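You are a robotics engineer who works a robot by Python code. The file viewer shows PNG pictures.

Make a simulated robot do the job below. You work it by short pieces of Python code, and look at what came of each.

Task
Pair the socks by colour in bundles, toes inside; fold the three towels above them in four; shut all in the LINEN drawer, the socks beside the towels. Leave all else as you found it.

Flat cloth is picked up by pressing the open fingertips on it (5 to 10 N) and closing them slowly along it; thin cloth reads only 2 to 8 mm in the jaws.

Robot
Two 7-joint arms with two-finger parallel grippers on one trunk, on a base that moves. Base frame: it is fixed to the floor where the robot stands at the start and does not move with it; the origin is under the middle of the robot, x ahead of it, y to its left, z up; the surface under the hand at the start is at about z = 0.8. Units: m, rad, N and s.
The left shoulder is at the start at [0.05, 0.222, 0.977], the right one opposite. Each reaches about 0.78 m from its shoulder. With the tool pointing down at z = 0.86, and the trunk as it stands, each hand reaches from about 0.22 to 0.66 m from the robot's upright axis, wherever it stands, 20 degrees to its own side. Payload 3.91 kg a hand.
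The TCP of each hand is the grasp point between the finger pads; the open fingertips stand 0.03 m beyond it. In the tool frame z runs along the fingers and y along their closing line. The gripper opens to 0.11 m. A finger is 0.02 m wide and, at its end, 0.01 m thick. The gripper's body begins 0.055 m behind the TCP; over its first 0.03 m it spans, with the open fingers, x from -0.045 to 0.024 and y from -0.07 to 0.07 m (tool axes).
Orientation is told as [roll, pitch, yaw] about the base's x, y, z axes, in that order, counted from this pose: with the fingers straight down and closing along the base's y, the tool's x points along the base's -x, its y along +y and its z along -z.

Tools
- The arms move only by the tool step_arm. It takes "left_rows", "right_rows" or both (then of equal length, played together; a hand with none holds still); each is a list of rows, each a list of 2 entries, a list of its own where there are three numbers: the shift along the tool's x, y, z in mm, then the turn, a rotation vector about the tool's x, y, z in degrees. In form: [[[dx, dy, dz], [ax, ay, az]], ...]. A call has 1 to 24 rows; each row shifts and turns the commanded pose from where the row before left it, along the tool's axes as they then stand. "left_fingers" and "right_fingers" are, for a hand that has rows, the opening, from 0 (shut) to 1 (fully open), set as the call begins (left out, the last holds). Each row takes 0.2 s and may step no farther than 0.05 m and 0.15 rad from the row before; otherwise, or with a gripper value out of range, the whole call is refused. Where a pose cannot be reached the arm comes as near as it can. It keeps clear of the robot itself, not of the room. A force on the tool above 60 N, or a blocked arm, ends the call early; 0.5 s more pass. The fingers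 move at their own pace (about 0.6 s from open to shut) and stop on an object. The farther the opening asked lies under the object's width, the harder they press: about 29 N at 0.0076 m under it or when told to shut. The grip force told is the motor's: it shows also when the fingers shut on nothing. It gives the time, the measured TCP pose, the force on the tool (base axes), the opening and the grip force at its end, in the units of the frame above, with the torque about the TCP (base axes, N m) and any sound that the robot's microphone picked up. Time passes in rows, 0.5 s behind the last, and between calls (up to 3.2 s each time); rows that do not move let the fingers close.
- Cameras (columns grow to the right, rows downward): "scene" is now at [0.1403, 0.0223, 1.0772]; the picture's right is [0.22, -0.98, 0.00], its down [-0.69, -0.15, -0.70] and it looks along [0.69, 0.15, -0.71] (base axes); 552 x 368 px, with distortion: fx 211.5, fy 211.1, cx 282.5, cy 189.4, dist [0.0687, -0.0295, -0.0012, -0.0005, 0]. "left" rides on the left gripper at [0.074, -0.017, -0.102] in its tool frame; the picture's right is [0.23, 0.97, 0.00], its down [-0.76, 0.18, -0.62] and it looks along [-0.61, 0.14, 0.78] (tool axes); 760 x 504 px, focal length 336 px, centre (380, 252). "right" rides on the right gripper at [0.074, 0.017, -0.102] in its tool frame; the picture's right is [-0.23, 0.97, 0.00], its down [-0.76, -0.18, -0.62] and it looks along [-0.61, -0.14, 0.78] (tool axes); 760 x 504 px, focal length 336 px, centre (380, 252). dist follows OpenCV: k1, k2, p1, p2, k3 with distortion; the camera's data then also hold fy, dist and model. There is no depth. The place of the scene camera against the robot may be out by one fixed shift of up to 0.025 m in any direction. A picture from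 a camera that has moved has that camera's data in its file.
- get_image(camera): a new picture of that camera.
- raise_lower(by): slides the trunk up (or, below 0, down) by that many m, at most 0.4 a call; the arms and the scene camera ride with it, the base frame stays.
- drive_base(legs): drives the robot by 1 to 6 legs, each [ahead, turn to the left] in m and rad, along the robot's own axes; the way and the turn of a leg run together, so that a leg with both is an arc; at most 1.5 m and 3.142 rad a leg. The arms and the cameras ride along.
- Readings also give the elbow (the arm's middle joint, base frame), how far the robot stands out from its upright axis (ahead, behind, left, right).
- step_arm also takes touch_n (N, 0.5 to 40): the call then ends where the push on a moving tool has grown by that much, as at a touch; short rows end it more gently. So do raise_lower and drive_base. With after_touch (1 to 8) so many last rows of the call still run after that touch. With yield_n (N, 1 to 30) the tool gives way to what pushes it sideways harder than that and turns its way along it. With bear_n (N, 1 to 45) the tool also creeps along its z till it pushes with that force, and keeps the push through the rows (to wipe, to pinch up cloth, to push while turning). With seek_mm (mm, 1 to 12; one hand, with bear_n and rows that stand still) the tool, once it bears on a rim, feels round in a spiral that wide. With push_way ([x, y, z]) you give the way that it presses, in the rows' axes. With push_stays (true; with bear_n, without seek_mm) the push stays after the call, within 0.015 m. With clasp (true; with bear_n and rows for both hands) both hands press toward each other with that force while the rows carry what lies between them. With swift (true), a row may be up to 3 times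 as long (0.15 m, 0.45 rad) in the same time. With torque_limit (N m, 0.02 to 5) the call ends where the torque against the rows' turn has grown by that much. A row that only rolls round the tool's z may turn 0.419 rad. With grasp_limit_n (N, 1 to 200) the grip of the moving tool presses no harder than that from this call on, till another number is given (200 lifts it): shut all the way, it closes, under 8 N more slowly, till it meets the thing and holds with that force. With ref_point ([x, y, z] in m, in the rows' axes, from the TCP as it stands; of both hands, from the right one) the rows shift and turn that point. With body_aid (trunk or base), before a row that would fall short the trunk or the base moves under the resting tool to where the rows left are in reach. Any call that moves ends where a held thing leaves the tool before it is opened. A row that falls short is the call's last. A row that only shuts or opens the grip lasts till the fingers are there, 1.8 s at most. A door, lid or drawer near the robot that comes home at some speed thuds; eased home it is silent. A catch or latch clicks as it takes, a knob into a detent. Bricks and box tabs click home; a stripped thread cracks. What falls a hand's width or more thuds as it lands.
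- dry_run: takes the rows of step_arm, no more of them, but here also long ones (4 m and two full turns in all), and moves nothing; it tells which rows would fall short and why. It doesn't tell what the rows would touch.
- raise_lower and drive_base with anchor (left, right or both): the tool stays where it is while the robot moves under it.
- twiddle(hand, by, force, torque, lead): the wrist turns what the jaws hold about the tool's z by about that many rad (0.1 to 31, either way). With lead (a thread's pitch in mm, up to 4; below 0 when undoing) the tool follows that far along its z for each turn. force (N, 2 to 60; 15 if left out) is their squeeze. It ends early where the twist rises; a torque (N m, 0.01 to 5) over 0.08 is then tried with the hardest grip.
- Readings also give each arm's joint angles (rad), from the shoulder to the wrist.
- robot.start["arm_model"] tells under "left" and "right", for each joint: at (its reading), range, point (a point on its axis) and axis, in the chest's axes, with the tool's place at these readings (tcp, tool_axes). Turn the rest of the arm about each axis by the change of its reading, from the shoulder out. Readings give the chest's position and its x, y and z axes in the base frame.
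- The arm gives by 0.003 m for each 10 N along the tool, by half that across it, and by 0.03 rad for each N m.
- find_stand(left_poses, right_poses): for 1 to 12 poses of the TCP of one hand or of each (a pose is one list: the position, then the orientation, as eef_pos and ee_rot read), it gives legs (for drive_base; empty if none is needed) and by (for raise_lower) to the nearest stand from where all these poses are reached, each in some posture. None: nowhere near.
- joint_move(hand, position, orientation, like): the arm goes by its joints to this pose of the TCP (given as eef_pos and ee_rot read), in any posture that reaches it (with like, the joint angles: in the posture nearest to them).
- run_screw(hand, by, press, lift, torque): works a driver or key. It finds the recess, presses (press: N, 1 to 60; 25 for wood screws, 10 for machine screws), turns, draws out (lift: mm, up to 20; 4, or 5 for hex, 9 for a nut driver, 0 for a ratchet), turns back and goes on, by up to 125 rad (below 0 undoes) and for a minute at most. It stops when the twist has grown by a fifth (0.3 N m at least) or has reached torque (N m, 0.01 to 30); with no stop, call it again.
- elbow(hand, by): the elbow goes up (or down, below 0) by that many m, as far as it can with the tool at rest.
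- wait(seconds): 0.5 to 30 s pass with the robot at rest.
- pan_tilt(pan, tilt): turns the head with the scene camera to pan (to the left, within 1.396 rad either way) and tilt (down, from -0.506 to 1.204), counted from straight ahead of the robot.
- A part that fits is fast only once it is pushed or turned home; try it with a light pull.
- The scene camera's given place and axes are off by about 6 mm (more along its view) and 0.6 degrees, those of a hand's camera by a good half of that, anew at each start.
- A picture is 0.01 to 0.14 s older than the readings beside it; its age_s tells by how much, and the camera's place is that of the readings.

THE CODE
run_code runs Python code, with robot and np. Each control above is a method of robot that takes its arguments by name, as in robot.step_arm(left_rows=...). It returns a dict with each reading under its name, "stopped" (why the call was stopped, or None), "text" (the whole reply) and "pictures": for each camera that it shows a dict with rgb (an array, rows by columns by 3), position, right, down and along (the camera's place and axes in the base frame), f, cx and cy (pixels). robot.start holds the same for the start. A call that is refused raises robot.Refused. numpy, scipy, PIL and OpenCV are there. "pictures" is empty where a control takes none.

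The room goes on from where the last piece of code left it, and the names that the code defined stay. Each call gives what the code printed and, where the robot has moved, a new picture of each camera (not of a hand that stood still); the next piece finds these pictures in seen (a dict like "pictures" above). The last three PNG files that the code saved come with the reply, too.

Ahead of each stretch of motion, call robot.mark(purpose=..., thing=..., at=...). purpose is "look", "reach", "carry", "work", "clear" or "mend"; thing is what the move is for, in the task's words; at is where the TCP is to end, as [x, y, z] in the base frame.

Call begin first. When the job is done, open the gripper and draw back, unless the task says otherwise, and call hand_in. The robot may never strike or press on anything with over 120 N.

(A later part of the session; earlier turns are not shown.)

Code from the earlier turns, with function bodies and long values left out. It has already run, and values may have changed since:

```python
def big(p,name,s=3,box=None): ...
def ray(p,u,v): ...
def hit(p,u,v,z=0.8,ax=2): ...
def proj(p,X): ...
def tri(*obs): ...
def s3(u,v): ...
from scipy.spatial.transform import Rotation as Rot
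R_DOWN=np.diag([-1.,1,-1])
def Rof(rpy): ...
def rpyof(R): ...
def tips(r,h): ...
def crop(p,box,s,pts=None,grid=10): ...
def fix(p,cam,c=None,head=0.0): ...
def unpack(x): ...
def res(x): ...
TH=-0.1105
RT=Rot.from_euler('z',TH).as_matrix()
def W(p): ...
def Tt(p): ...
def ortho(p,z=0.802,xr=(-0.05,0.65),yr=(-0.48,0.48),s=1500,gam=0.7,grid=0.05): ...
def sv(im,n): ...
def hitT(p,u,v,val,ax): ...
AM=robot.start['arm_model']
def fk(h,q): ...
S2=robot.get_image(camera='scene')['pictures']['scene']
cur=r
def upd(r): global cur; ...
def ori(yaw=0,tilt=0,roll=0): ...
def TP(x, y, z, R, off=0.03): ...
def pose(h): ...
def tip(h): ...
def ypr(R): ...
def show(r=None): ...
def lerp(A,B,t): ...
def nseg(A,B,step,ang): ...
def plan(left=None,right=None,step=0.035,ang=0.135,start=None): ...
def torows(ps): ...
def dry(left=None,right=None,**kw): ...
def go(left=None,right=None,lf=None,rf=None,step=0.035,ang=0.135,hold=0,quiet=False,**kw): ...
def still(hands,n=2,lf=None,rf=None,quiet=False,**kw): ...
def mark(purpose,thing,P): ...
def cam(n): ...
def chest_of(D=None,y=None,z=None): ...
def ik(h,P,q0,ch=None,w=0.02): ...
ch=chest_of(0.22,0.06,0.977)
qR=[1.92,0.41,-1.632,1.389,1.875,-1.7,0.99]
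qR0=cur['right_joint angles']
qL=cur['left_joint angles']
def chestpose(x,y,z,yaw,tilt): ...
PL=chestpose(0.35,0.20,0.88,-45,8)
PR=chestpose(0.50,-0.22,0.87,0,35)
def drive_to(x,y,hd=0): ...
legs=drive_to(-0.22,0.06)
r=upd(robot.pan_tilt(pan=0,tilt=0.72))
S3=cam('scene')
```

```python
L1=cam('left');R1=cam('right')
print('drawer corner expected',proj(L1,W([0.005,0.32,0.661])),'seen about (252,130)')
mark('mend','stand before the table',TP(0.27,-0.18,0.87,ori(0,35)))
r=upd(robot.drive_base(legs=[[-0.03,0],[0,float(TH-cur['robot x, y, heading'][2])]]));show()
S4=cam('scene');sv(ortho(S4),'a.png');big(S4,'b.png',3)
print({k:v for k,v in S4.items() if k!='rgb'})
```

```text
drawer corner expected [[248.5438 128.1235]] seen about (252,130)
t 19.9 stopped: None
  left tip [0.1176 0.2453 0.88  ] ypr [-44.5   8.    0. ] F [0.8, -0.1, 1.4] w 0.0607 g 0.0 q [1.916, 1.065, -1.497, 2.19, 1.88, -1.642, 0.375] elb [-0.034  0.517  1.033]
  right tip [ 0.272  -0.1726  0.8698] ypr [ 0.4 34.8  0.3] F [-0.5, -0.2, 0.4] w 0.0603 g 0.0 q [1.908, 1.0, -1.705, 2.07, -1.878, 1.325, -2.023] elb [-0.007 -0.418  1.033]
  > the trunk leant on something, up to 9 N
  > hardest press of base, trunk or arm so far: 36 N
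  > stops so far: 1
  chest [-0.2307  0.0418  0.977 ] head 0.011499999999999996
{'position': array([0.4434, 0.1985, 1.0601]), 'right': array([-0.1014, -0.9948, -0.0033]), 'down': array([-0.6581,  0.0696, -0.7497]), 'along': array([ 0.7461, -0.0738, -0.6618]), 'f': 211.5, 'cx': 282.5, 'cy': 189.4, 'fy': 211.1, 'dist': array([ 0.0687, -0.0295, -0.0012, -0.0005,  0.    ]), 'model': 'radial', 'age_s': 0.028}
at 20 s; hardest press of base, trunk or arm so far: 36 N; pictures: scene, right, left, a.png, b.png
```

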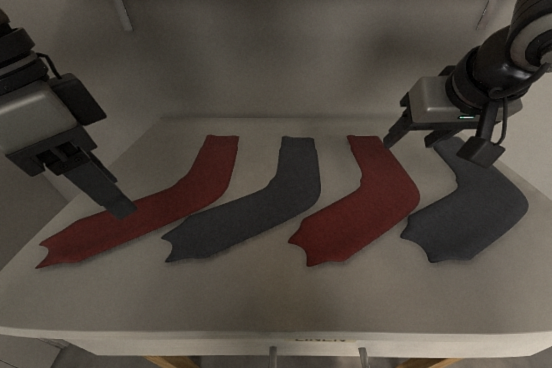

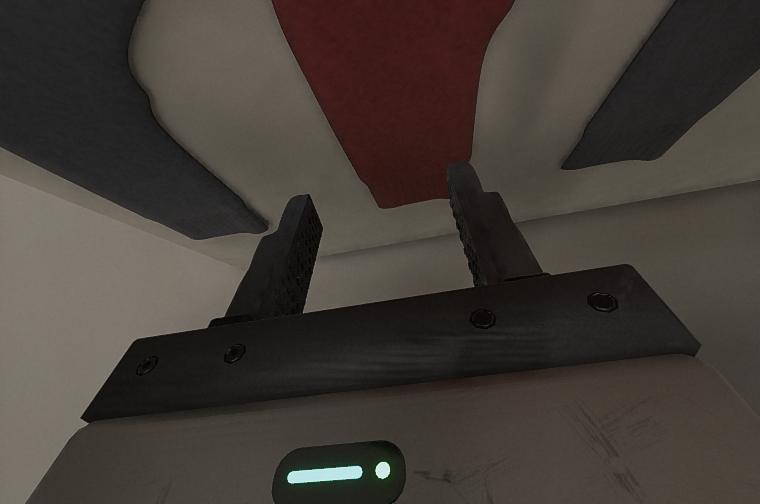

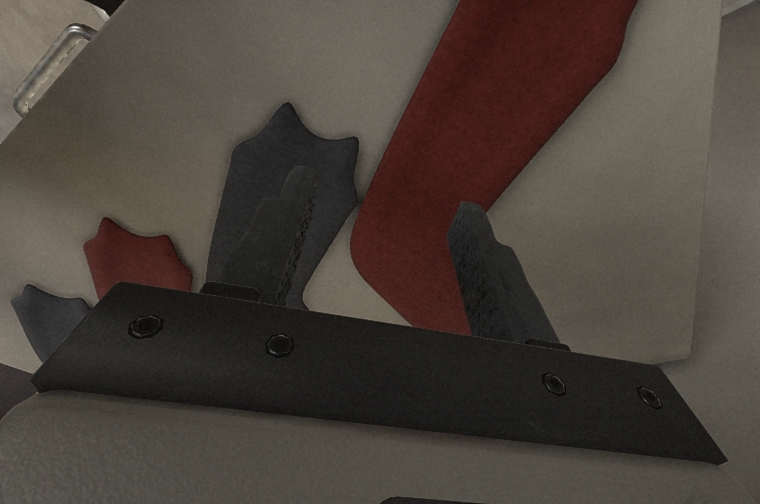

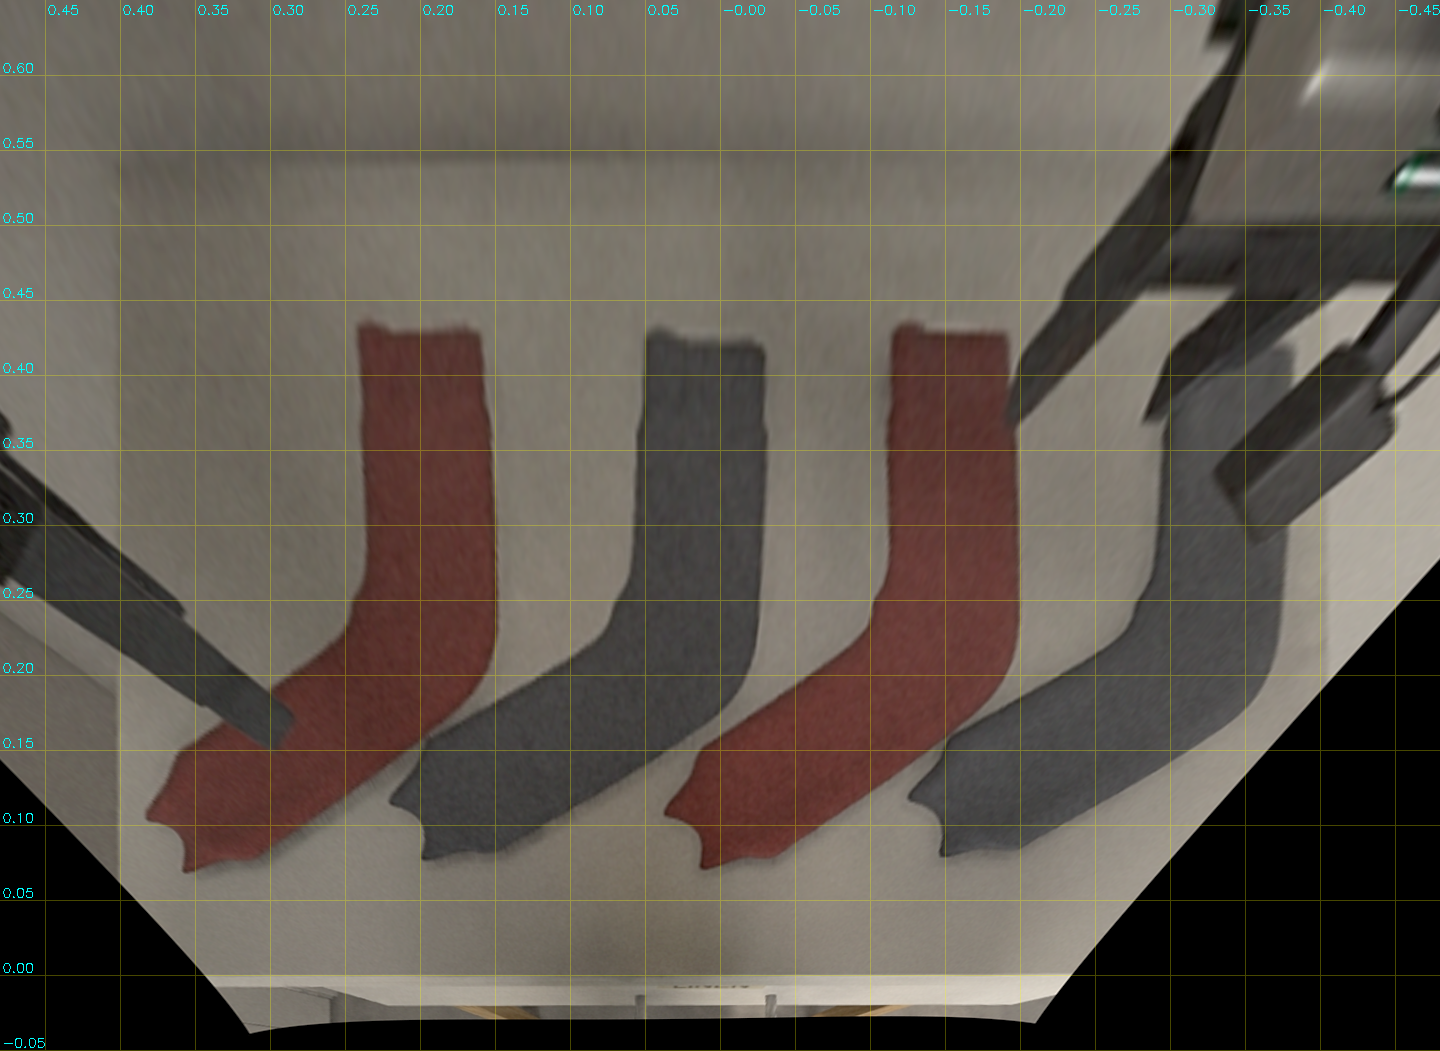

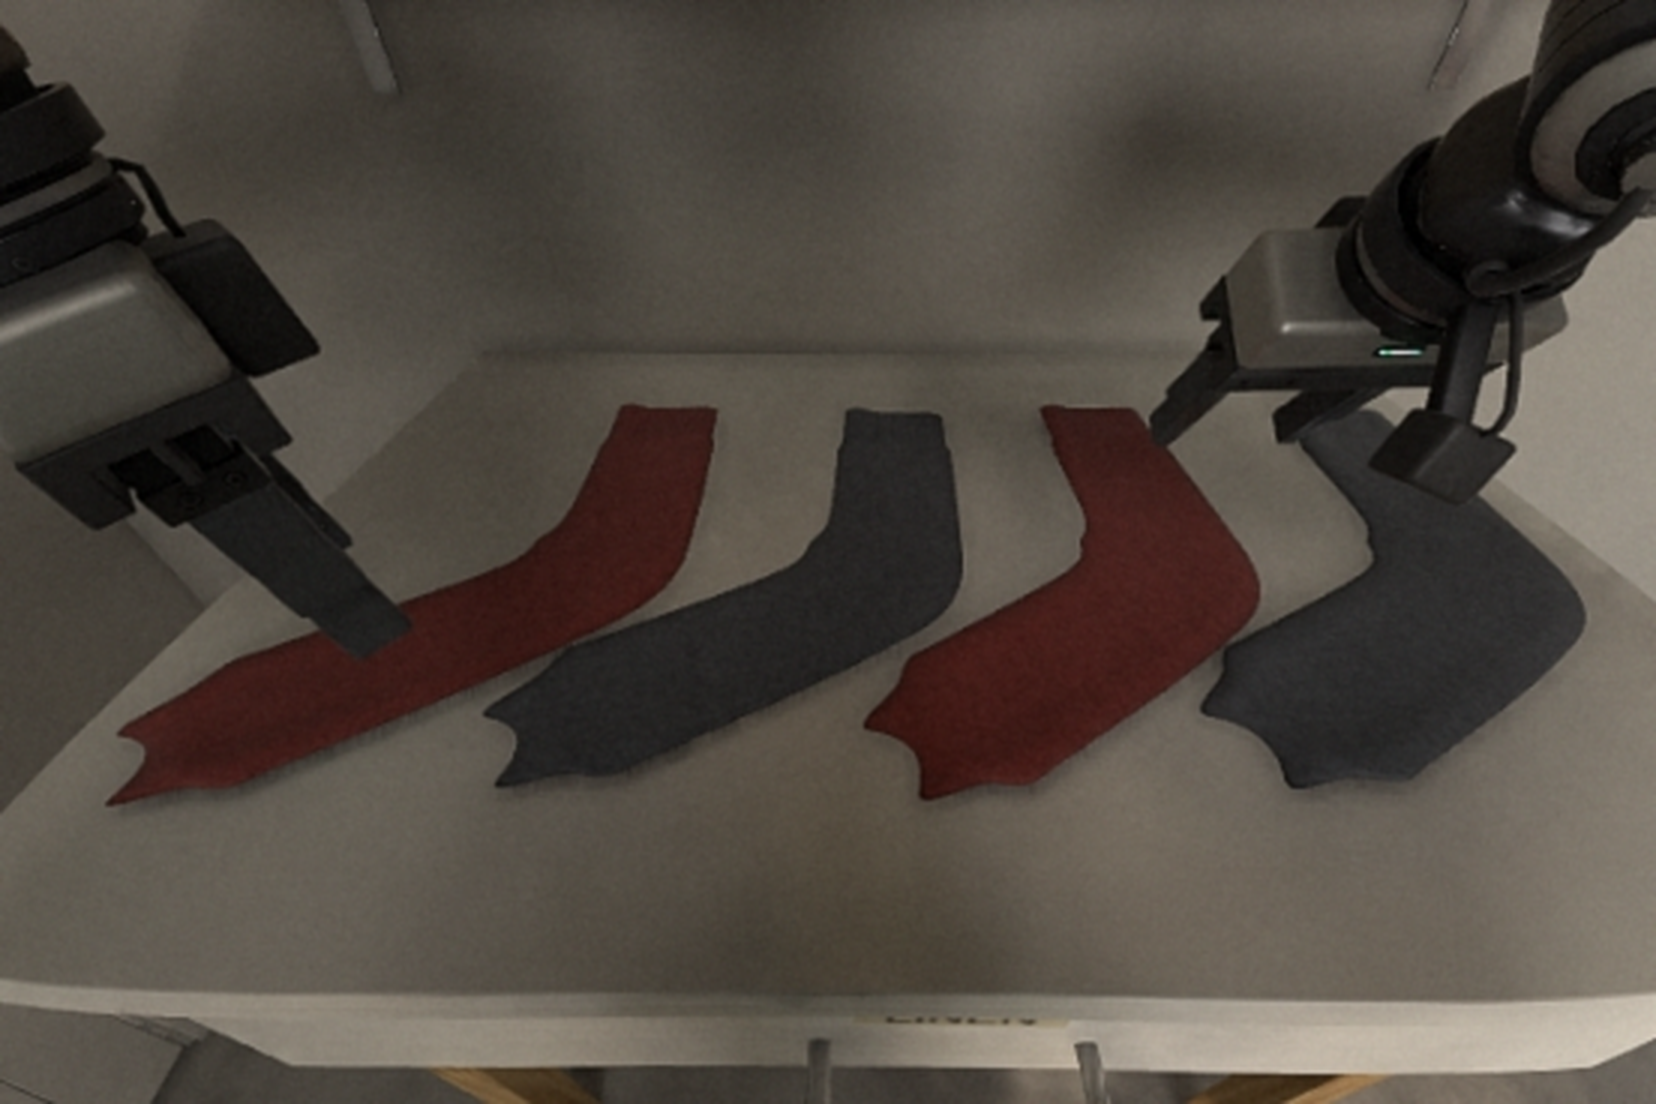

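```python
RLt=ori(-56,10);RRc=ori(0,35)
gl=(0.119,-0.015);gr=(0.382,-0.152)
L=[TP(gl[0],gl[1]+0.02,0.85,RLt),TP(*gl,0.812,RLt)];Rr=[TP(gr[0]-0.02,gr[1],0.845,RRc),TP(gr[0]-0.004,gr[1],0.816,RRc)]
dry(L,Rr)
mark('reach','red sock',L[-1])
go(L,Rr,lf=0.46,rf=0.46,step=[0.04,0.02])
r=still(['left','right'],4,bear_n=7)
```

```text
DRY every row is in reach
rows 10
t 22.3 stopped: None
  left tip [ 0.1187 -0.0151  0.8121] ypr [-56.1   9.9   0.1] F [1.1, 0.6, 0.9] w 0.0507 g 0.0 q [1.794, 0.192, -1.606, 1.878, 1.669, -1.381, 0.702] elb [0.106 0.304 1.042]
  right tip [ 0.3776 -0.1519  0.8158] ypr [-0.1 35.1  0.2] F [-0.1, -0.4, -0.3] w 0.0503 g 0.0 q [1.735, 0.737, -1.737, 1.63, -1.963, 1.141, -2.124] elb [ 0.054 -0.363  1.011]
  > left joints allow a turn about the tool's z of: [3.665, -2.269]
  > right joints allow a turn about the tool's z of: [5.76, -0.873]
  > hardest press of base, trunk or arm so far: 36 N
  > stops so far: 1
  chest [-0.2308  0.0418  0.9766] head 0.010499999999999995
t 23.5 stopped: None
  left tip [ 0.1191 -0.0159  0.8065] ypr [-56.2  10.    0.1] F [1.2, 0.7, 1.3] w 0.0507 g 0.0 q [1.784, 0.188, -1.616, 1.878, 1.656, -1.372, 0.703] elb [0.107 0.304 1.038]
  right tip [ 0.3838 -0.1522  0.8087] ypr [-0.1 35.3  0.3] F [-1.9, 0.7, 4.2] w 0.0503 g 0.0 q [1.717, 0.724, -1.74, 1.6, -1.972, 1.122, -2.131] elb [ 0.057 -0.361  1.008]
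  > left joints allow a turn about the tool's z of: [3.665, -2.269]
  > right joints allow a turn about the tool's z of: [5.76, -0.873]
  > hardest press of base, trunk or arm so far: 36 N
  > stops so far: 1
  chest [-0.231   0.0419  0.9766] head 0.010499999999999995
at 24 s; hardest press of base, trunk or arm so far: 36 N; pictures: scene, right, left
```

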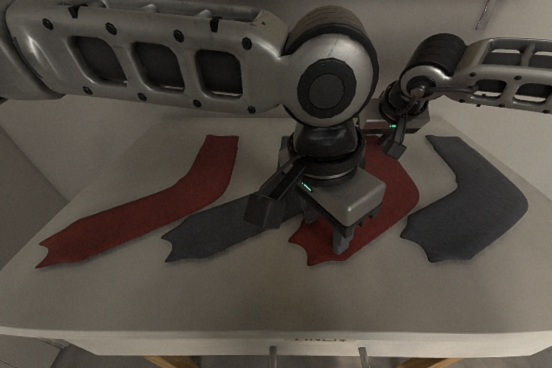

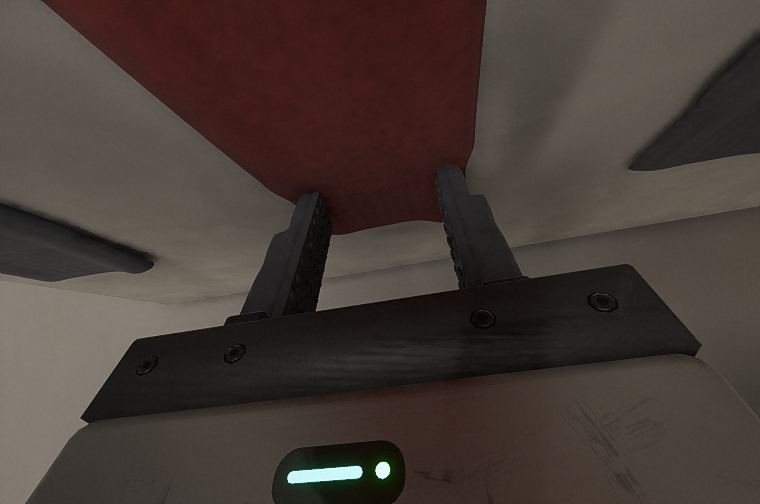

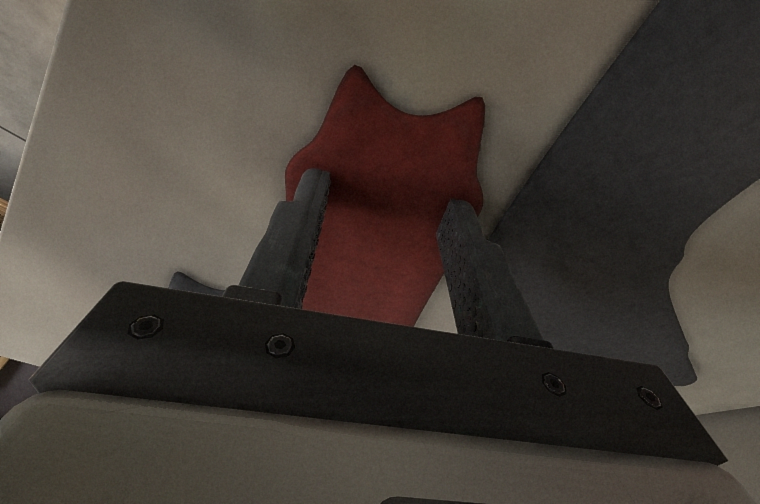

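```python
_show=show
def show(r=None):
    r=cur if r is None else r
    print('t',r['time'],'stopped:',r['stopped'])
    for h in('left','right'):
        print(' ',h,'tip',tip(h),'ypr',ypr(pose(h)[1]),'F',r[h+'_ft_force'],'w',r[h+'_gripper_width'],'g',r[h+'_grip_force'],'q',[round(v,2) for v in r[h+'_joint angles']],'elb',np.round(Tt(r[h+'_elbow']),2))
    known_=('time','left_','right_','trunk travel','robot x','stands','chest','head','left joints','right joints','stops so','hardest press')
    for l in r['text'].split('\n'):
        if not l.startswith(known_): print('  >',l)
r=still(['left'],5,bear_n=7)
mark('reach','red sock',pose('left'))
r=still(['left','right'],7,lf=0,rf=0,bear_n=7,grasp_limit_n=15)
```

```text
t 26.0 stopped: None
  left tip [ 0.1197 -0.0166  0.8029] ypr [-56.2  10.1   0.1] F [0.5, 2.1, 8.1] w 0.0503 g 0.1 q [1.78, 0.19, -1.62, 1.88, 1.65, -1.37, 0.7] elb [0.11 0.3  1.04]
  right tip [ 0.3838 -0.1522  0.8088] ypr [-0.1 35.3  0.2] F [-1.2, 0.6, 3.2] w 0.0503 g 0.0 q [1.72, 0.72, -1.74, 1.6, -1.97, 1.12, -2.13] elb [ 0.06 -0.36  1.01]
t 29.7 stopped: None
  left tip [ 0.1197 -0.0173  0.8029] ypr [-56.2  10.1  -0. ] F [1.5, 0.7, 7.0] w 0.0044 g 15.1 q [1.77, 0.19, -1.62, 1.87, 1.65, -1.37, 0.7] elb [0.11 0.3  1.04]
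  right tip [ 0.3866 -0.1518  0.8086] ypr [-0.1 35.5  0.2] F [-1.4, -1.3, 7.3] w 0.0044 g 13.2 q [1.71, 0.72, -1.74, 1.59, -1.98, 1.12, -2.14] elb [ 0.06 -0.36  1.01]
at 30 s; hardest press of base, trunk or arm so far: 36 N; pictures: scene, right, left
```

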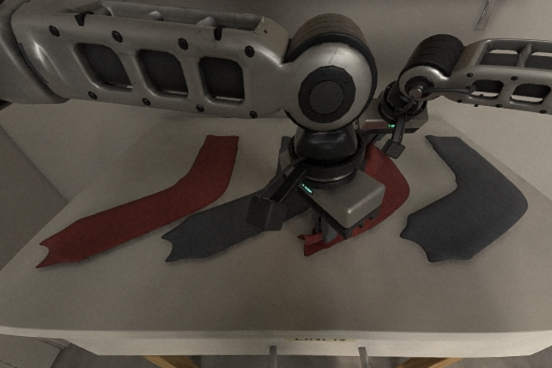

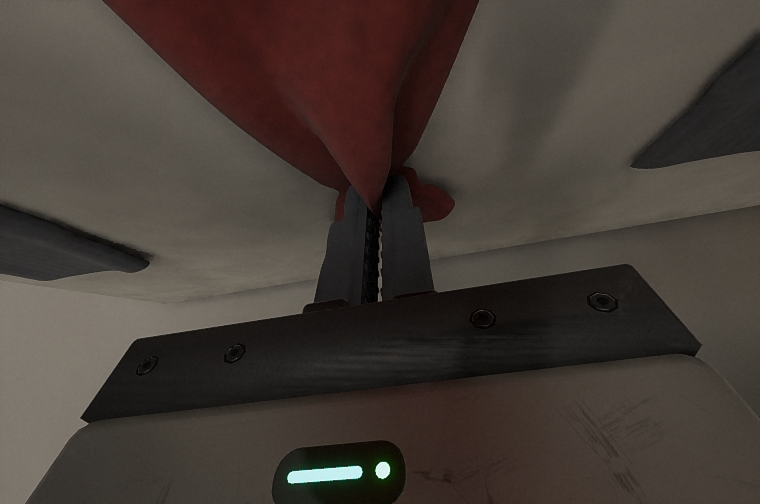

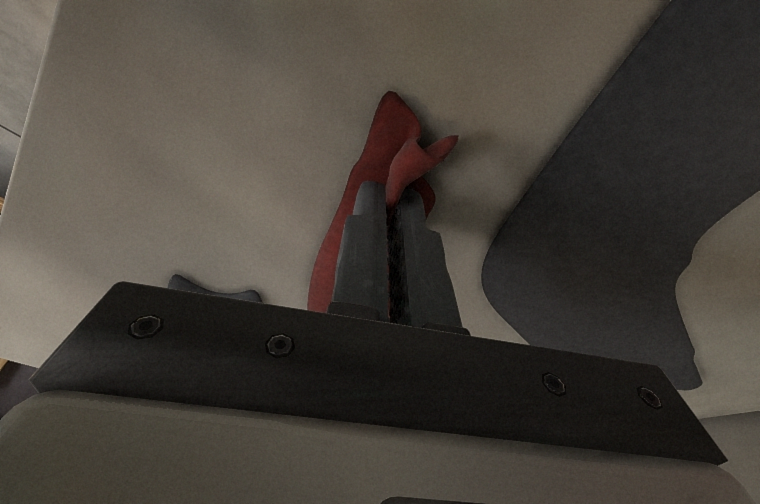

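```python
L=[TP(0.11,-0.017,0.85,RLt),TP(0.085,-0.01,0.915,RLt)];Rr=[TP(0.375,-0.152,0.855,ori(0,38)),TP(0.35,-0.145,0.92,ori(0,42))]
mark('carry','red sock',L[-1])
go(L,Rr,step=0.025)
```

```text
rows 5
t 31.4 stopped: None
  left tip [ 0.0851 -0.01    0.9115] ypr [-56.1   9.9  -0.2] F [1.1, 0.7, -0.6] w 0.0041 g 15.5 q [1.96, 0.2, -1.41, 1.88, 1.89, -1.54, 0.74] elb [0.09 0.31 1.09]
  right tip [ 0.3512 -0.1455  0.914 ] ypr [-0.1 41.5 -0.2] F [0.9, 0.8, -1.1] w 0.0044 g 13.4 q [1.89, 0.79, -1.65, 1.78, -1.94, 1.29, -2.08] elb [ 0.04 -0.38  1.05]
at 32 s; hardest press of base, trunk or arm so far: 36 N; pictures: scene, right, left
```

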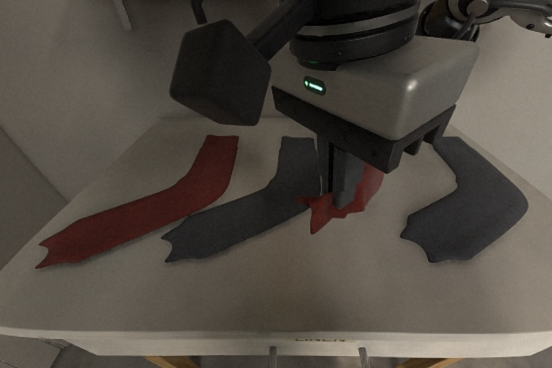

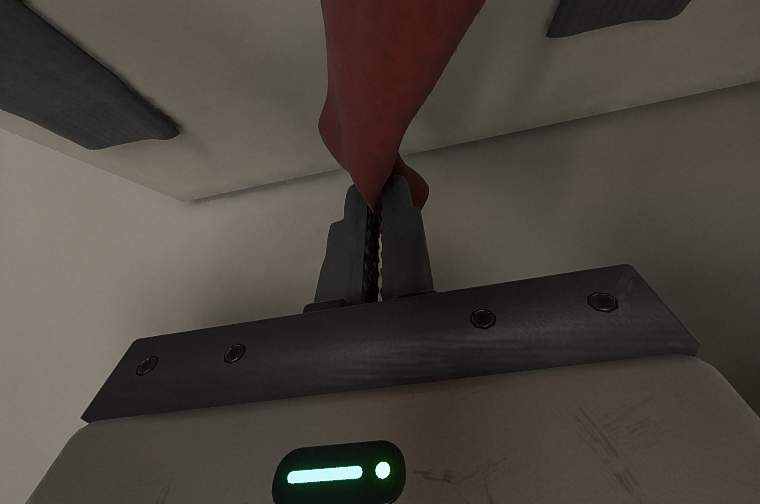

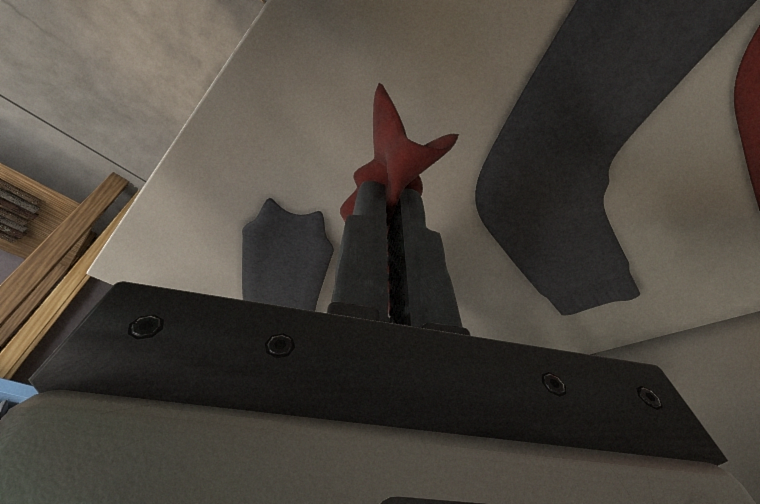

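```python
fl=np.array([0.118,0.328]);fr=np.array([0.384,0.200])
L=[TP(fl[0]-0.03,fl[1]-0.05,0.905,RLt)];Rr=[TP(fr[0]-0.03,fr[1]-0.05,0.908,ori(8,42))]
dry(L+[TP(*fl,0.812,RLt)],Rr+[TP(*fr,0.818,ori(12,40))])
print(ik('right',TP(*fr,0.818,ori(12,40)),cur['right_joint angles']))
mark('carry','red sock',TP(*fl,0.812,RLt))
go(L,Rr,step=0.03)
S=cam('scene');big(S,'a.png',2)
```

```text
DRY every row is in reach
(array([ 1.6542, -0.2677, -1.6872,  0.8477, -2.0157,  1.1221, -2.0797]), np.float64(5.857957838547322e-05), array([[-0.1791, -0.1156,  0.9768],
       [-0.1784, -0.18  ,  0.9768],
       [-0.0928, -0.1555,  0.984 ],
       [ 0.1016, -0.0794,  0.998 ],
       [ 0.1598, -0.0052,  0.9963],
       [ 0.2456,  0.1706,  0.9865],
       [ 0.2802,  0.1779,  0.9444]]))
rows 10
t 34.7 stopped: None
  left tip [0.0862 0.2784 0.9058] ypr [-55.9  10.    0.3] F [1.1, 0.3, 0.3] w 0.0041 g 14.9 q [1.83, 1.23, -1.26, 2.24, 1.98, -1.76, 0.12] elb [-0.07  0.54  1.01]
  right tip [0.3533 0.1503 0.9077] ypr [ 8.3 41.8 -0.1] F [-2.3, -0.2, -1.3] w 0.0044 g 12.9 q [1.85, -0.06, -1.63, 1.21, -1.95, 1.31, -1.93] elb [ 0.11 -0.14  1.06]
at 35 s; hardest press of base, trunk or arm so far: 36 N; pictures: scene, right, left, a.png
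```

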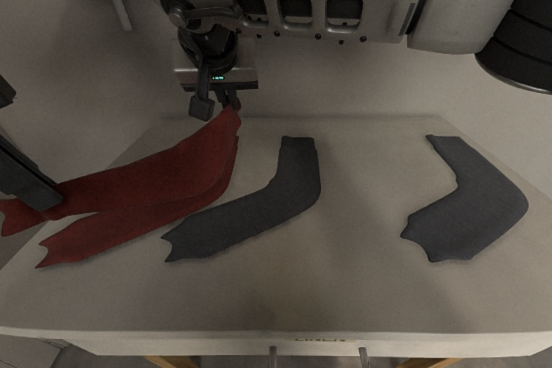

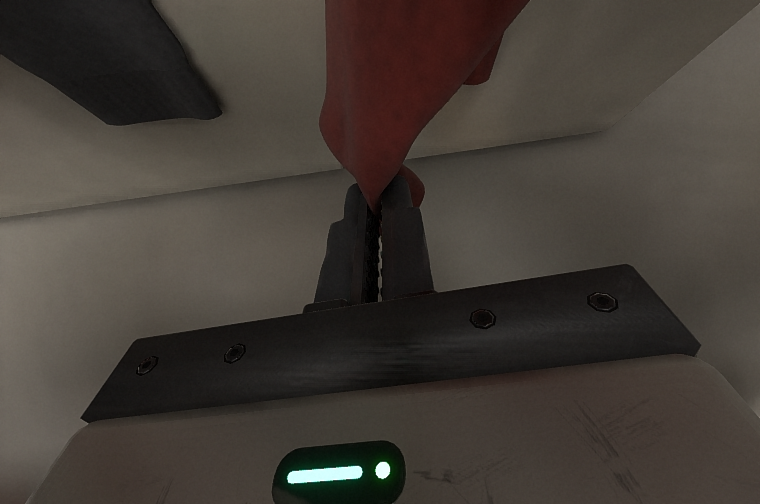

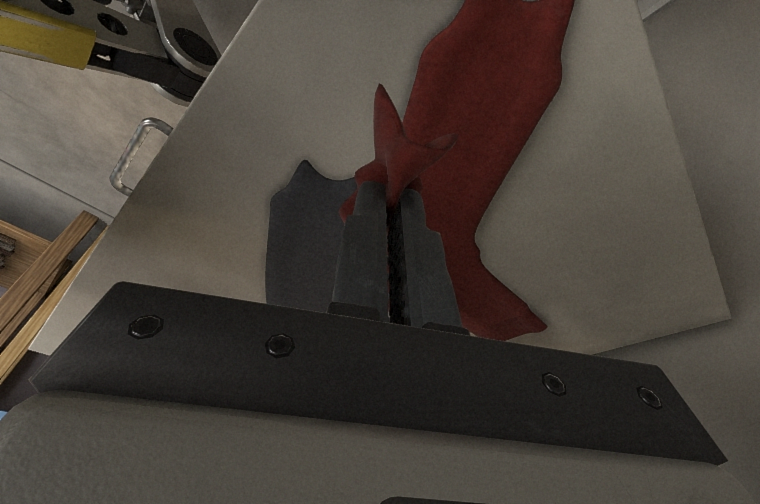

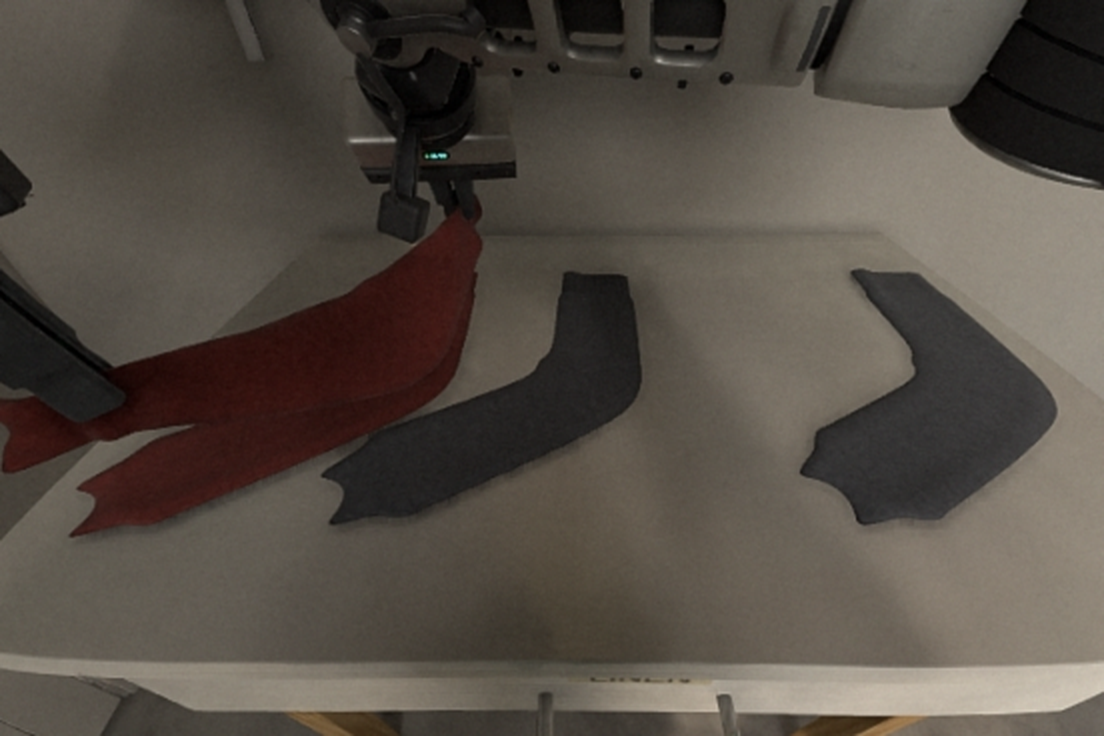

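```python
arc=[(1,0.882),(0.5,0.862),(0.15,0.835),(0,0.809)]
L=[TP(fl[0]-0.03*k,fl[1]-0.05*k,z,RLt) for k,z in arc];Rr=[TP(fr[0]-0.03*k,fr[1]-0.05*k,z+0.005,ori(5,38)) for k,z in arc]
dry(L,Rr)
go(L,Rr,step=0.018)
S=cam('scene');sv(ortho(S,xr=(0,0.5),yr=(-0.1,0.45),s=1600),'a.png')
```

```text
DRY every row is in reach
rows 8
t 37.7 stopped: None
  left tip [0.1187 0.328  0.8088] ypr [-55.8  10.3  -0. ] F [1.4, -0.3, 0.7] w 0.0041 g 15.5 q [1.61, 1.39, -1.44, 2.21, 1.71, -1.53, -0.16] elb [-0.11  0.55  0.98]
  right tip [0.3847 0.1997 0.8142] ypr [ 4.8 38.1  0.1] F [0.2, -0.3, 1.1] w 0.0044 g 12.7 q [1.66, -0.36, -1.72, 0.69, -1.97, 1.17, -2.03] elb [ 0.09 -0.05  1.  ]
at 38 s; hardest press of base, trunk or arm so far: 36 N; pictures: scene, right, left, a.png
```

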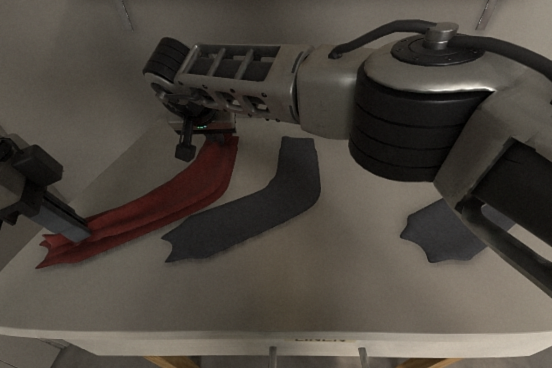

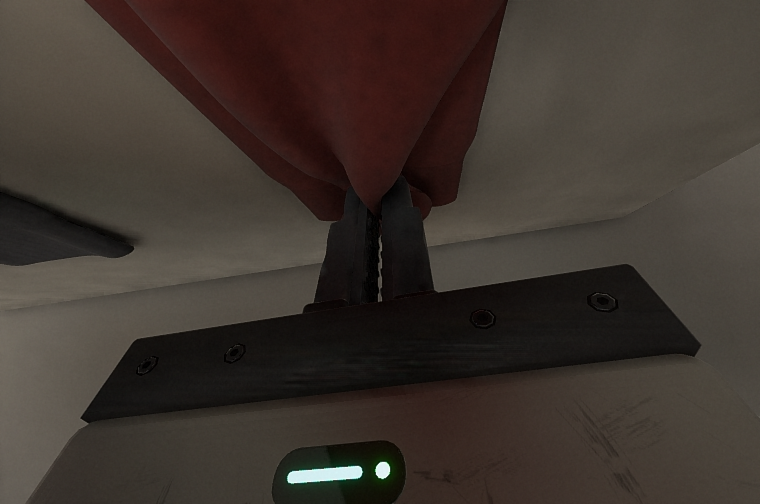

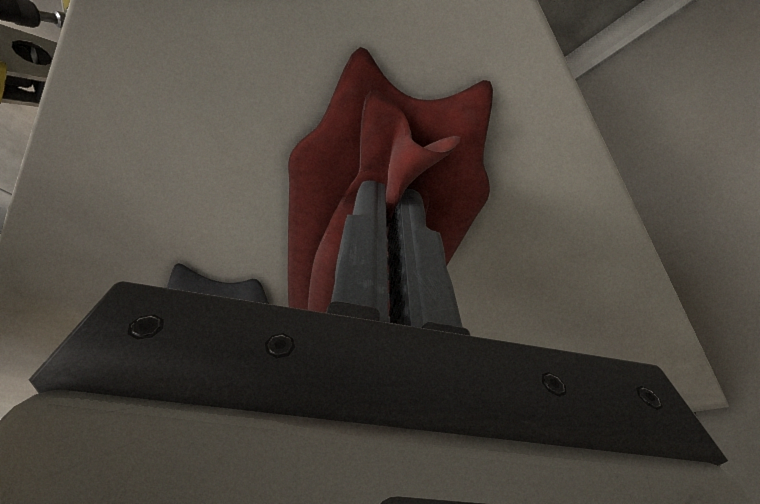

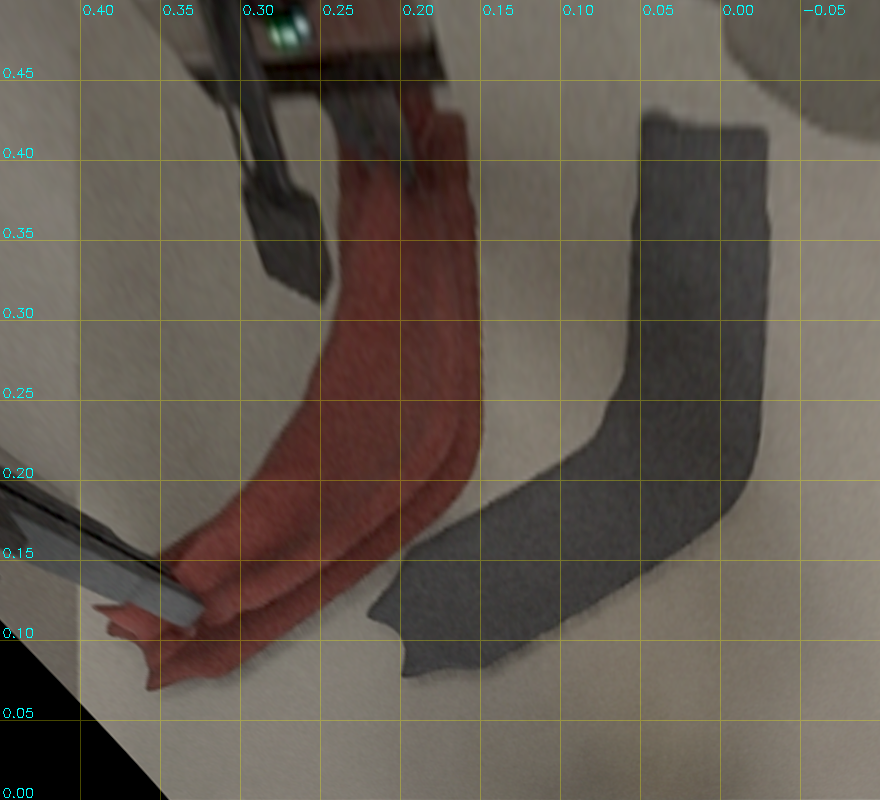

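```python
Rr=[pose('right'),pose('right'),pose('right'),TP(0.35,0.19,0.86,ori(5,38)),TP(0.30,-0.15,0.87,ori(0,35))]
L=[pose('left')]*3+[TP(0.118,0.328,0.835,RLt)]*2
mark('clear','red sock',Rr[-1])
go(L,Rr,lf=0.55,rf=0.5,step=0.04)
S=cam('scene');sv(ortho(S,z=0.805,xr=(0,0.5),yr=(-0.1,0.45),s=1600),'a.png')
```

```text
rows 14
t 41.5 stopped: None
  left tip [0.1175 0.3273 0.8345] ypr [-56.2   9.7  -0.2] F [0.9, 0.4, 0.3] w 0.0607 g 0.1 q [1.66, 1.37, -1.39, 2.19, 1.77, -1.61, -0.15] elb [-0.11  0.55  0.99]
  right tip [ 0.2992 -0.1502  0.8696] ypr [ 0. 35.  0.] F [-0.2, 0.6, 1.2] w 0.0548 g 0.1 q [1.88, 0.88, -1.7, 1.96, -1.9, 1.32, -2.0] elb [ 0.02 -0.39  1.04]
at 41 s; hardest press of base, trunk or arm so far: 36 N; pictures: scene, right, left, a.png
```

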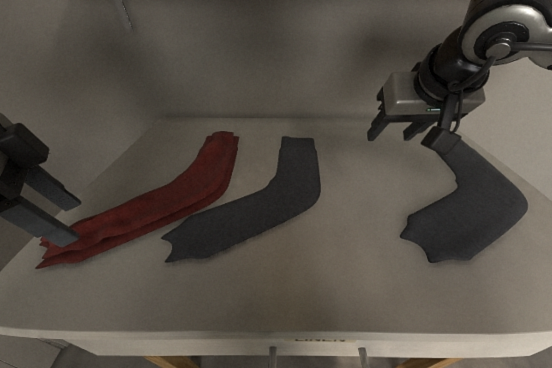

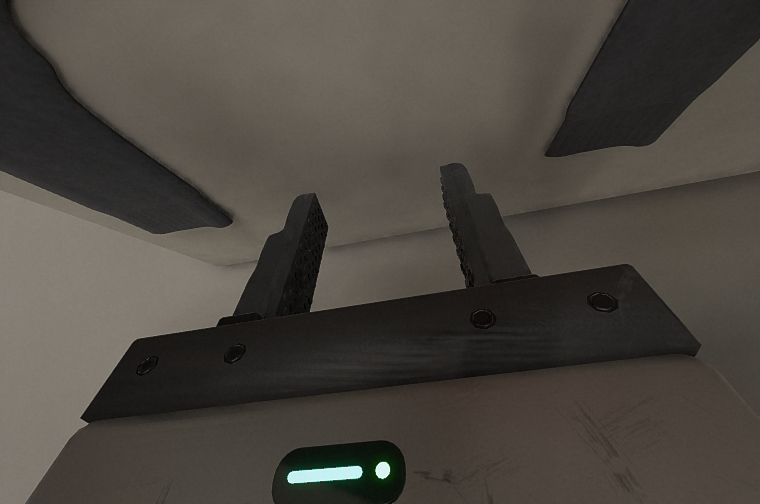

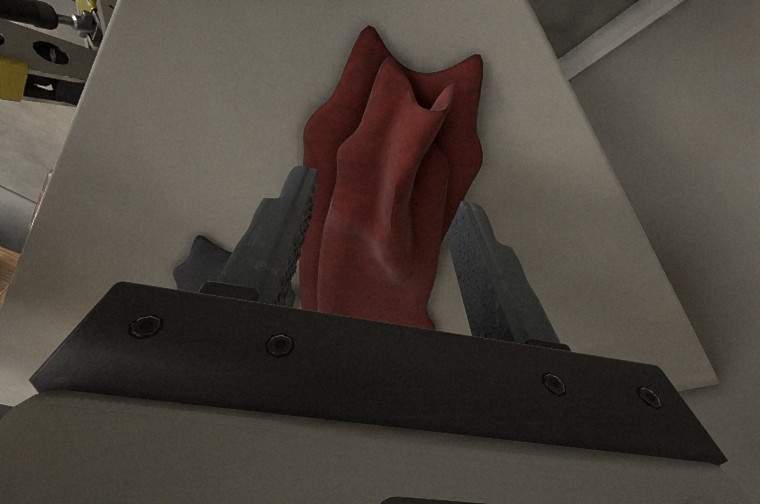

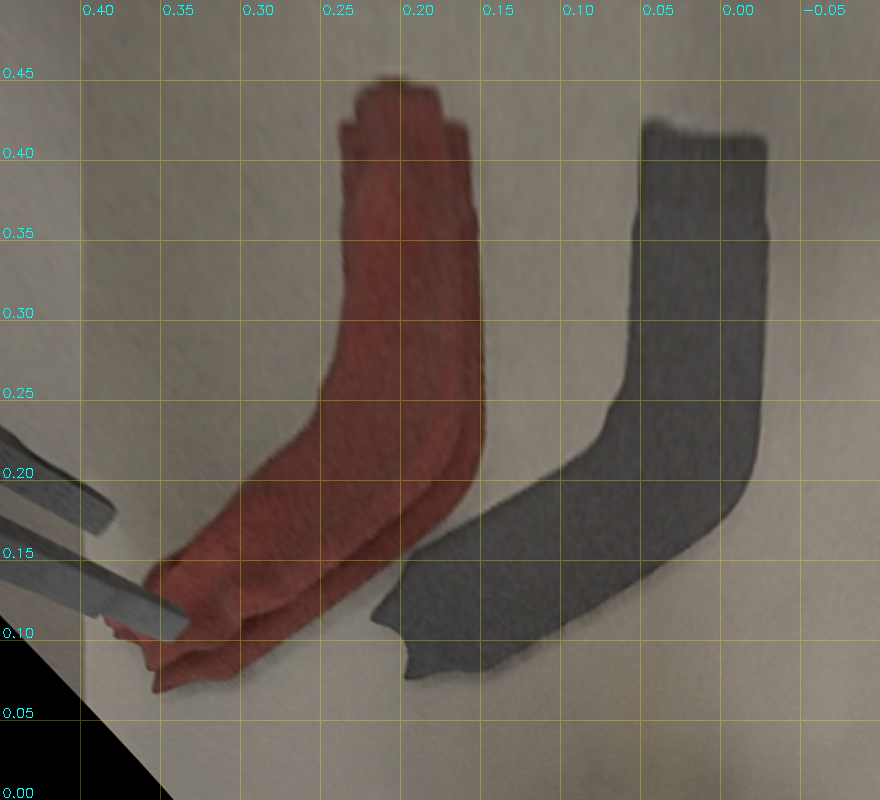

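```python
Lc=cam('left');a=ortho(Lc,z=0.803,xr=(0.02,0.22),yr=(0.22,0.42),s=4000,grid=0.02)
sv(a,'a.png')
for n,uv in dict(tipA=(370,27),tipB=(480,55),notch=(432,72),topA=(387,58)).items(): print(n,hitT(Lc,*uv,0.803,2))
```

```text
tipA [0.0697 0.3619 0.803 ]
tipB [0.1059 0.3872 0.803 ]
notch [0.0983 0.3695 0.803 ]
topA [0.082  0.3594 0.803 ]
at 41 s; hardest press of base, trunk or arm so far: 36 N; pictures: a.png
```

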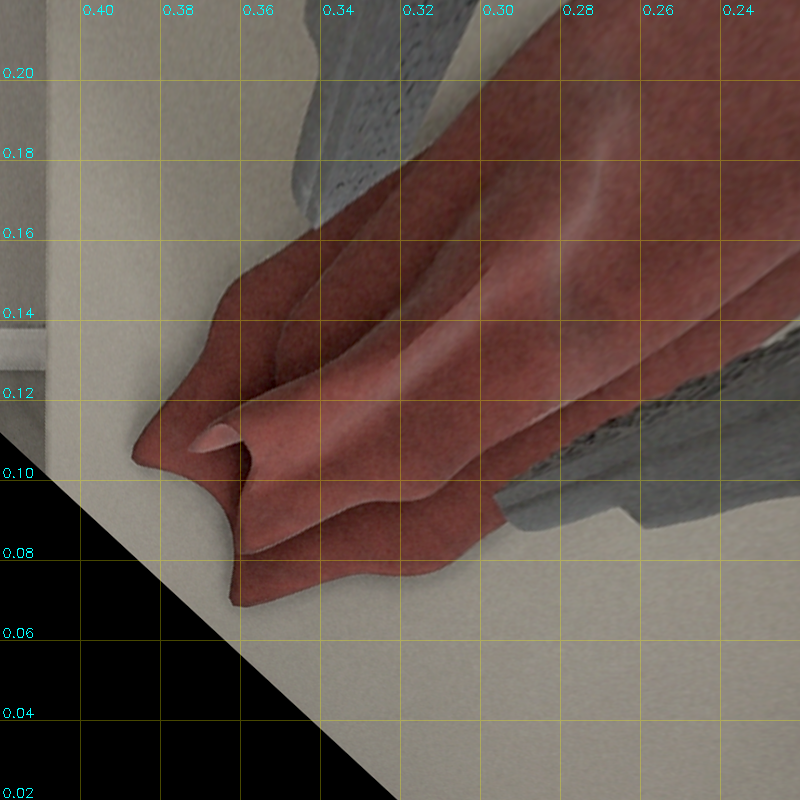

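```python
def closeslide(h,shift,n=5,bear=6,lim=7.5,fin=20):
    rows=[[[0,shift/n,0],[0,0,0]]]*n+[[[0,0,0],[0,0,0]]]*2
    r=upd(robot.step_arm(**{h+'_rows':rows,h+'_fingers':0},bear_n=bear,grasp_limit_n=lim));show()
    if fin: r=upd(robot.step_arm(**{h+'_rows':[[[0,0,0],[0,0,0]]]*2,h+'_fingers':0},grasp_limit_n=fin));show()
Rt=ori(34,0,-3)
g=(0.106,0.348)
mark('reach','red socks (toes)',TP(*g,0.803,Rt))
go([TP(0.112,0.338,0.848,ori(-20,5,-1)),TP(*g,0.835,Rt),TP(*g,0.808,Rt)],lf=0.55,step=[0.03,0.03,0.015],quiet=True)
r=still(['left'],5,bear_n=6)
Lc=cam('left');sv(Lc['rgb'],'a.png')
```

```text
t 46.0 stopped: None
  left tip [0.1067 0.3476 0.8052] ypr [33.8 -0.2 -3.2] F [0.5, 2.1, 3.2] w 0.0607 g 0.1 q [1.6, 1.38, -1.42, 2.2, 1.69, -1.65, 1.41] elb [-0.11  0.55  0.98]
  right tip [ 0.2994 -0.1499  0.8697] ypr [ 0.1 35.   0. ] F [-0.7, 0.4, 0.4] w 0.0548 g 0.1 q [1.87, 0.88, -1.7, 1.96, -1.9, 1.32, -2.0] elb [ 0.02 -0.39  1.04]
at 46 s; hardest press of base, trunk or arm so far: 36 N; pictures: scene, left, a.png
```

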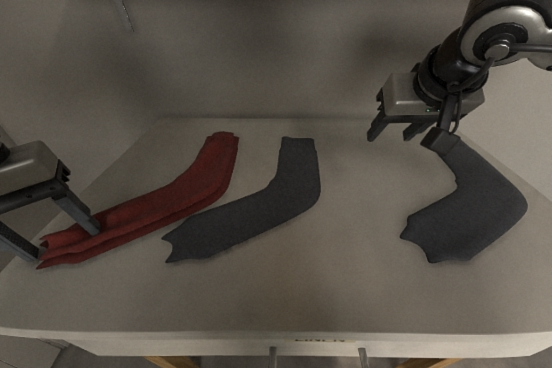

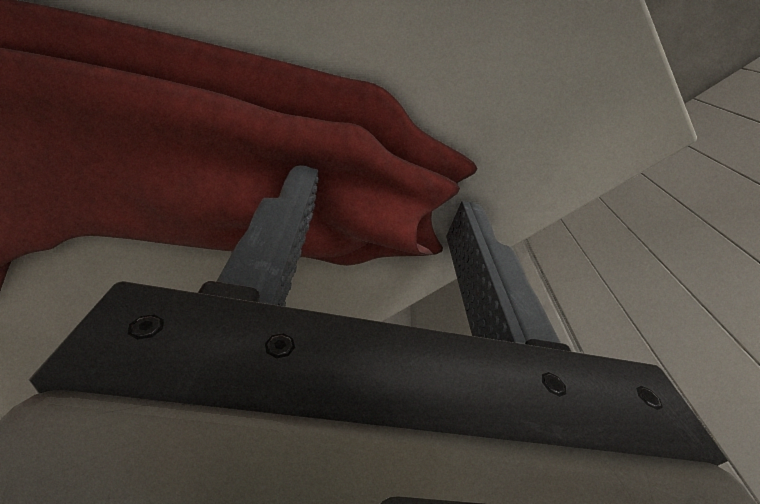

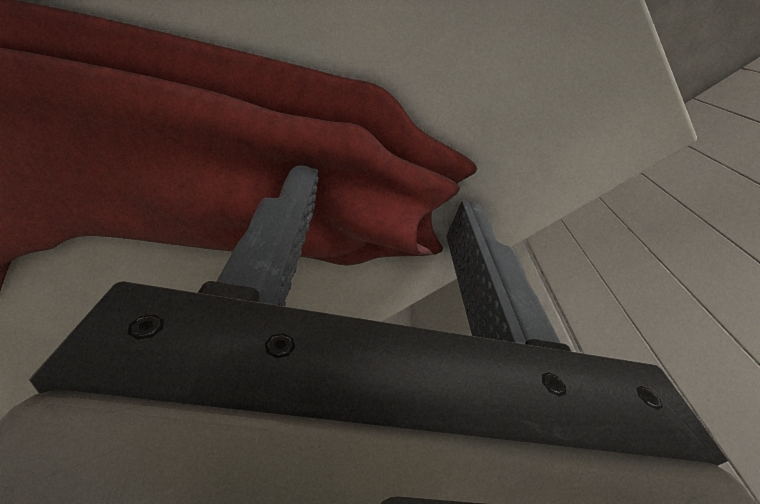

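```python
t=tip('left');Rt=ori(34,0,-6.5)
go([TP(t[0],t[1],t[2]-0.0025,Rt)],hold=3,bear_n=7)
t=tip('left');d=np.array([-0.56,0.83])
go([TP(t[0]-0.02*d[0],t[1]-0.02*d[1],t[2]-0.002,ori(34,0,-3))],lf=0,step=0.0045,hold=3,grasp_limit_n=15)
```

```text
rows 4
t 47.0 stopped: None
  left tip [0.1066 0.3477 0.804 ] ypr [34.3  0.5 -6.3] F [1.8, 1.5, 6.3] w 0.0607 g 0.1 q [1.59, 1.42, -1.42, 2.22, 1.69, -1.59, 1.4] elb [-0.12  0.56  0.98]
  right tip [ 0.2992 -0.1501  0.8697] ypr [ 0. 35.  0.] F [-0.6, 0.3, 0.6] w 0.0548 g 0.1 q [1.87, 0.88, -1.7, 1.96, -1.9, 1.32, -2.0] elb [ 0.02 -0.39  1.04]
rows 8
t 49.1 stopped: None
  left tip [0.1187 0.33   0.8026] ypr [33.9 -0.  -3.5] F [1.7, -0.4, 7.1] w 0.0137 g 2.6 q [1.58, 1.3, -1.42, 2.18, 1.67, -1.64, 1.46] elb [-0.09  0.55  0.98]
  right tip [ 0.2992 -0.1502  0.8697] ypr [ 0. 35.  0.] F [-0.4, 1.2, 0.3] w 0.0548 g 0.0 q [1.87, 0.88, -1.7, 1.96, -1.9, 1.32, -2.0] elb [ 0.02 -0.39  1.04]
at 49 s; hardest press of base, trunk or arm so far: 36 N; pictures: scene, left
```

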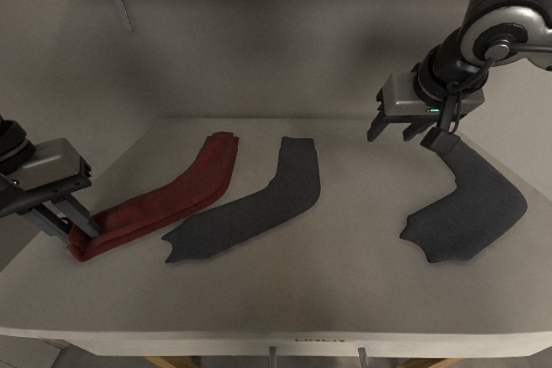

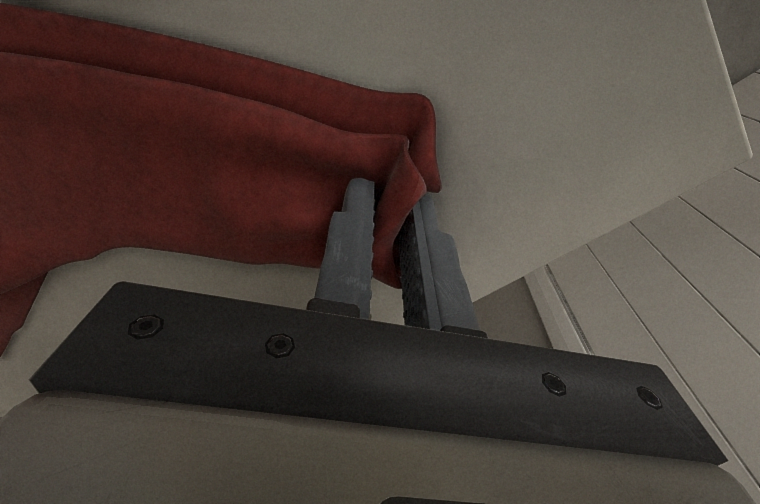

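```python
r=still(['left'],2,lf=0)
p0=tip('left')[:2];e=np.array([0.60,-0.80])
pts=[(0.008,0.83,0),(0.035,0.855,5),(0.07,0.862,12)]
L=[TP(*(p0+e*s),z,ori(35,0,ro)) for s,z,ro in pts]
mark('work','red socks (toes to heel)',TP(*(p0+e*0.125),0.818,Rt))
go(L,step=0.018)
```

```text
t 49.7 stopped: None
  left tip [0.1186 0.3303 0.803 ] ypr [33.9 -0.1 -3.3] F [1.1, 0.1, 6.1] w 0.0052 g 20.5 q [1.59, 1.3, -1.42, 2.17, 1.68, -1.65, 1.46] elb [-0.09  0.55  0.98]
  right tip [ 0.2992 -0.1502  0.8698] ypr [ 0. 35.  0.] F [-0.4, 1.1, 0.2] w 0.0548 g 0.0 q [1.87, 0.88, -1.7, 1.96, -1.9, 1.32, -2.0] elb [ 0.02 -0.39  1.04]
rows 8
t 51.9 stopped: None
  left tip [0.1599 0.2747 0.8585] ypr [35.   0.1 12.3] F [0.0, 0.9, -0.6] w 0.0052 g 15.2 q [1.9, 0.82, -1.66, 1.86, 1.84, -1.87, 1.64] elb [0.02 0.47 1.05]
  right tip [ 0.2994 -0.1498  0.8697] ypr [ 0.1 35.   0. ] F [-0.6, 0.6, 0.7] w 0.0548 g 0.1 q [1.88, 0.88, -1.7, 1.96, -1.9, 1.32, -2.0] elb [ 0.02 -0.39  1.04]
at 52 s; hardest press of base, trunk or arm so far: 36 N; pictures: scene, left
```

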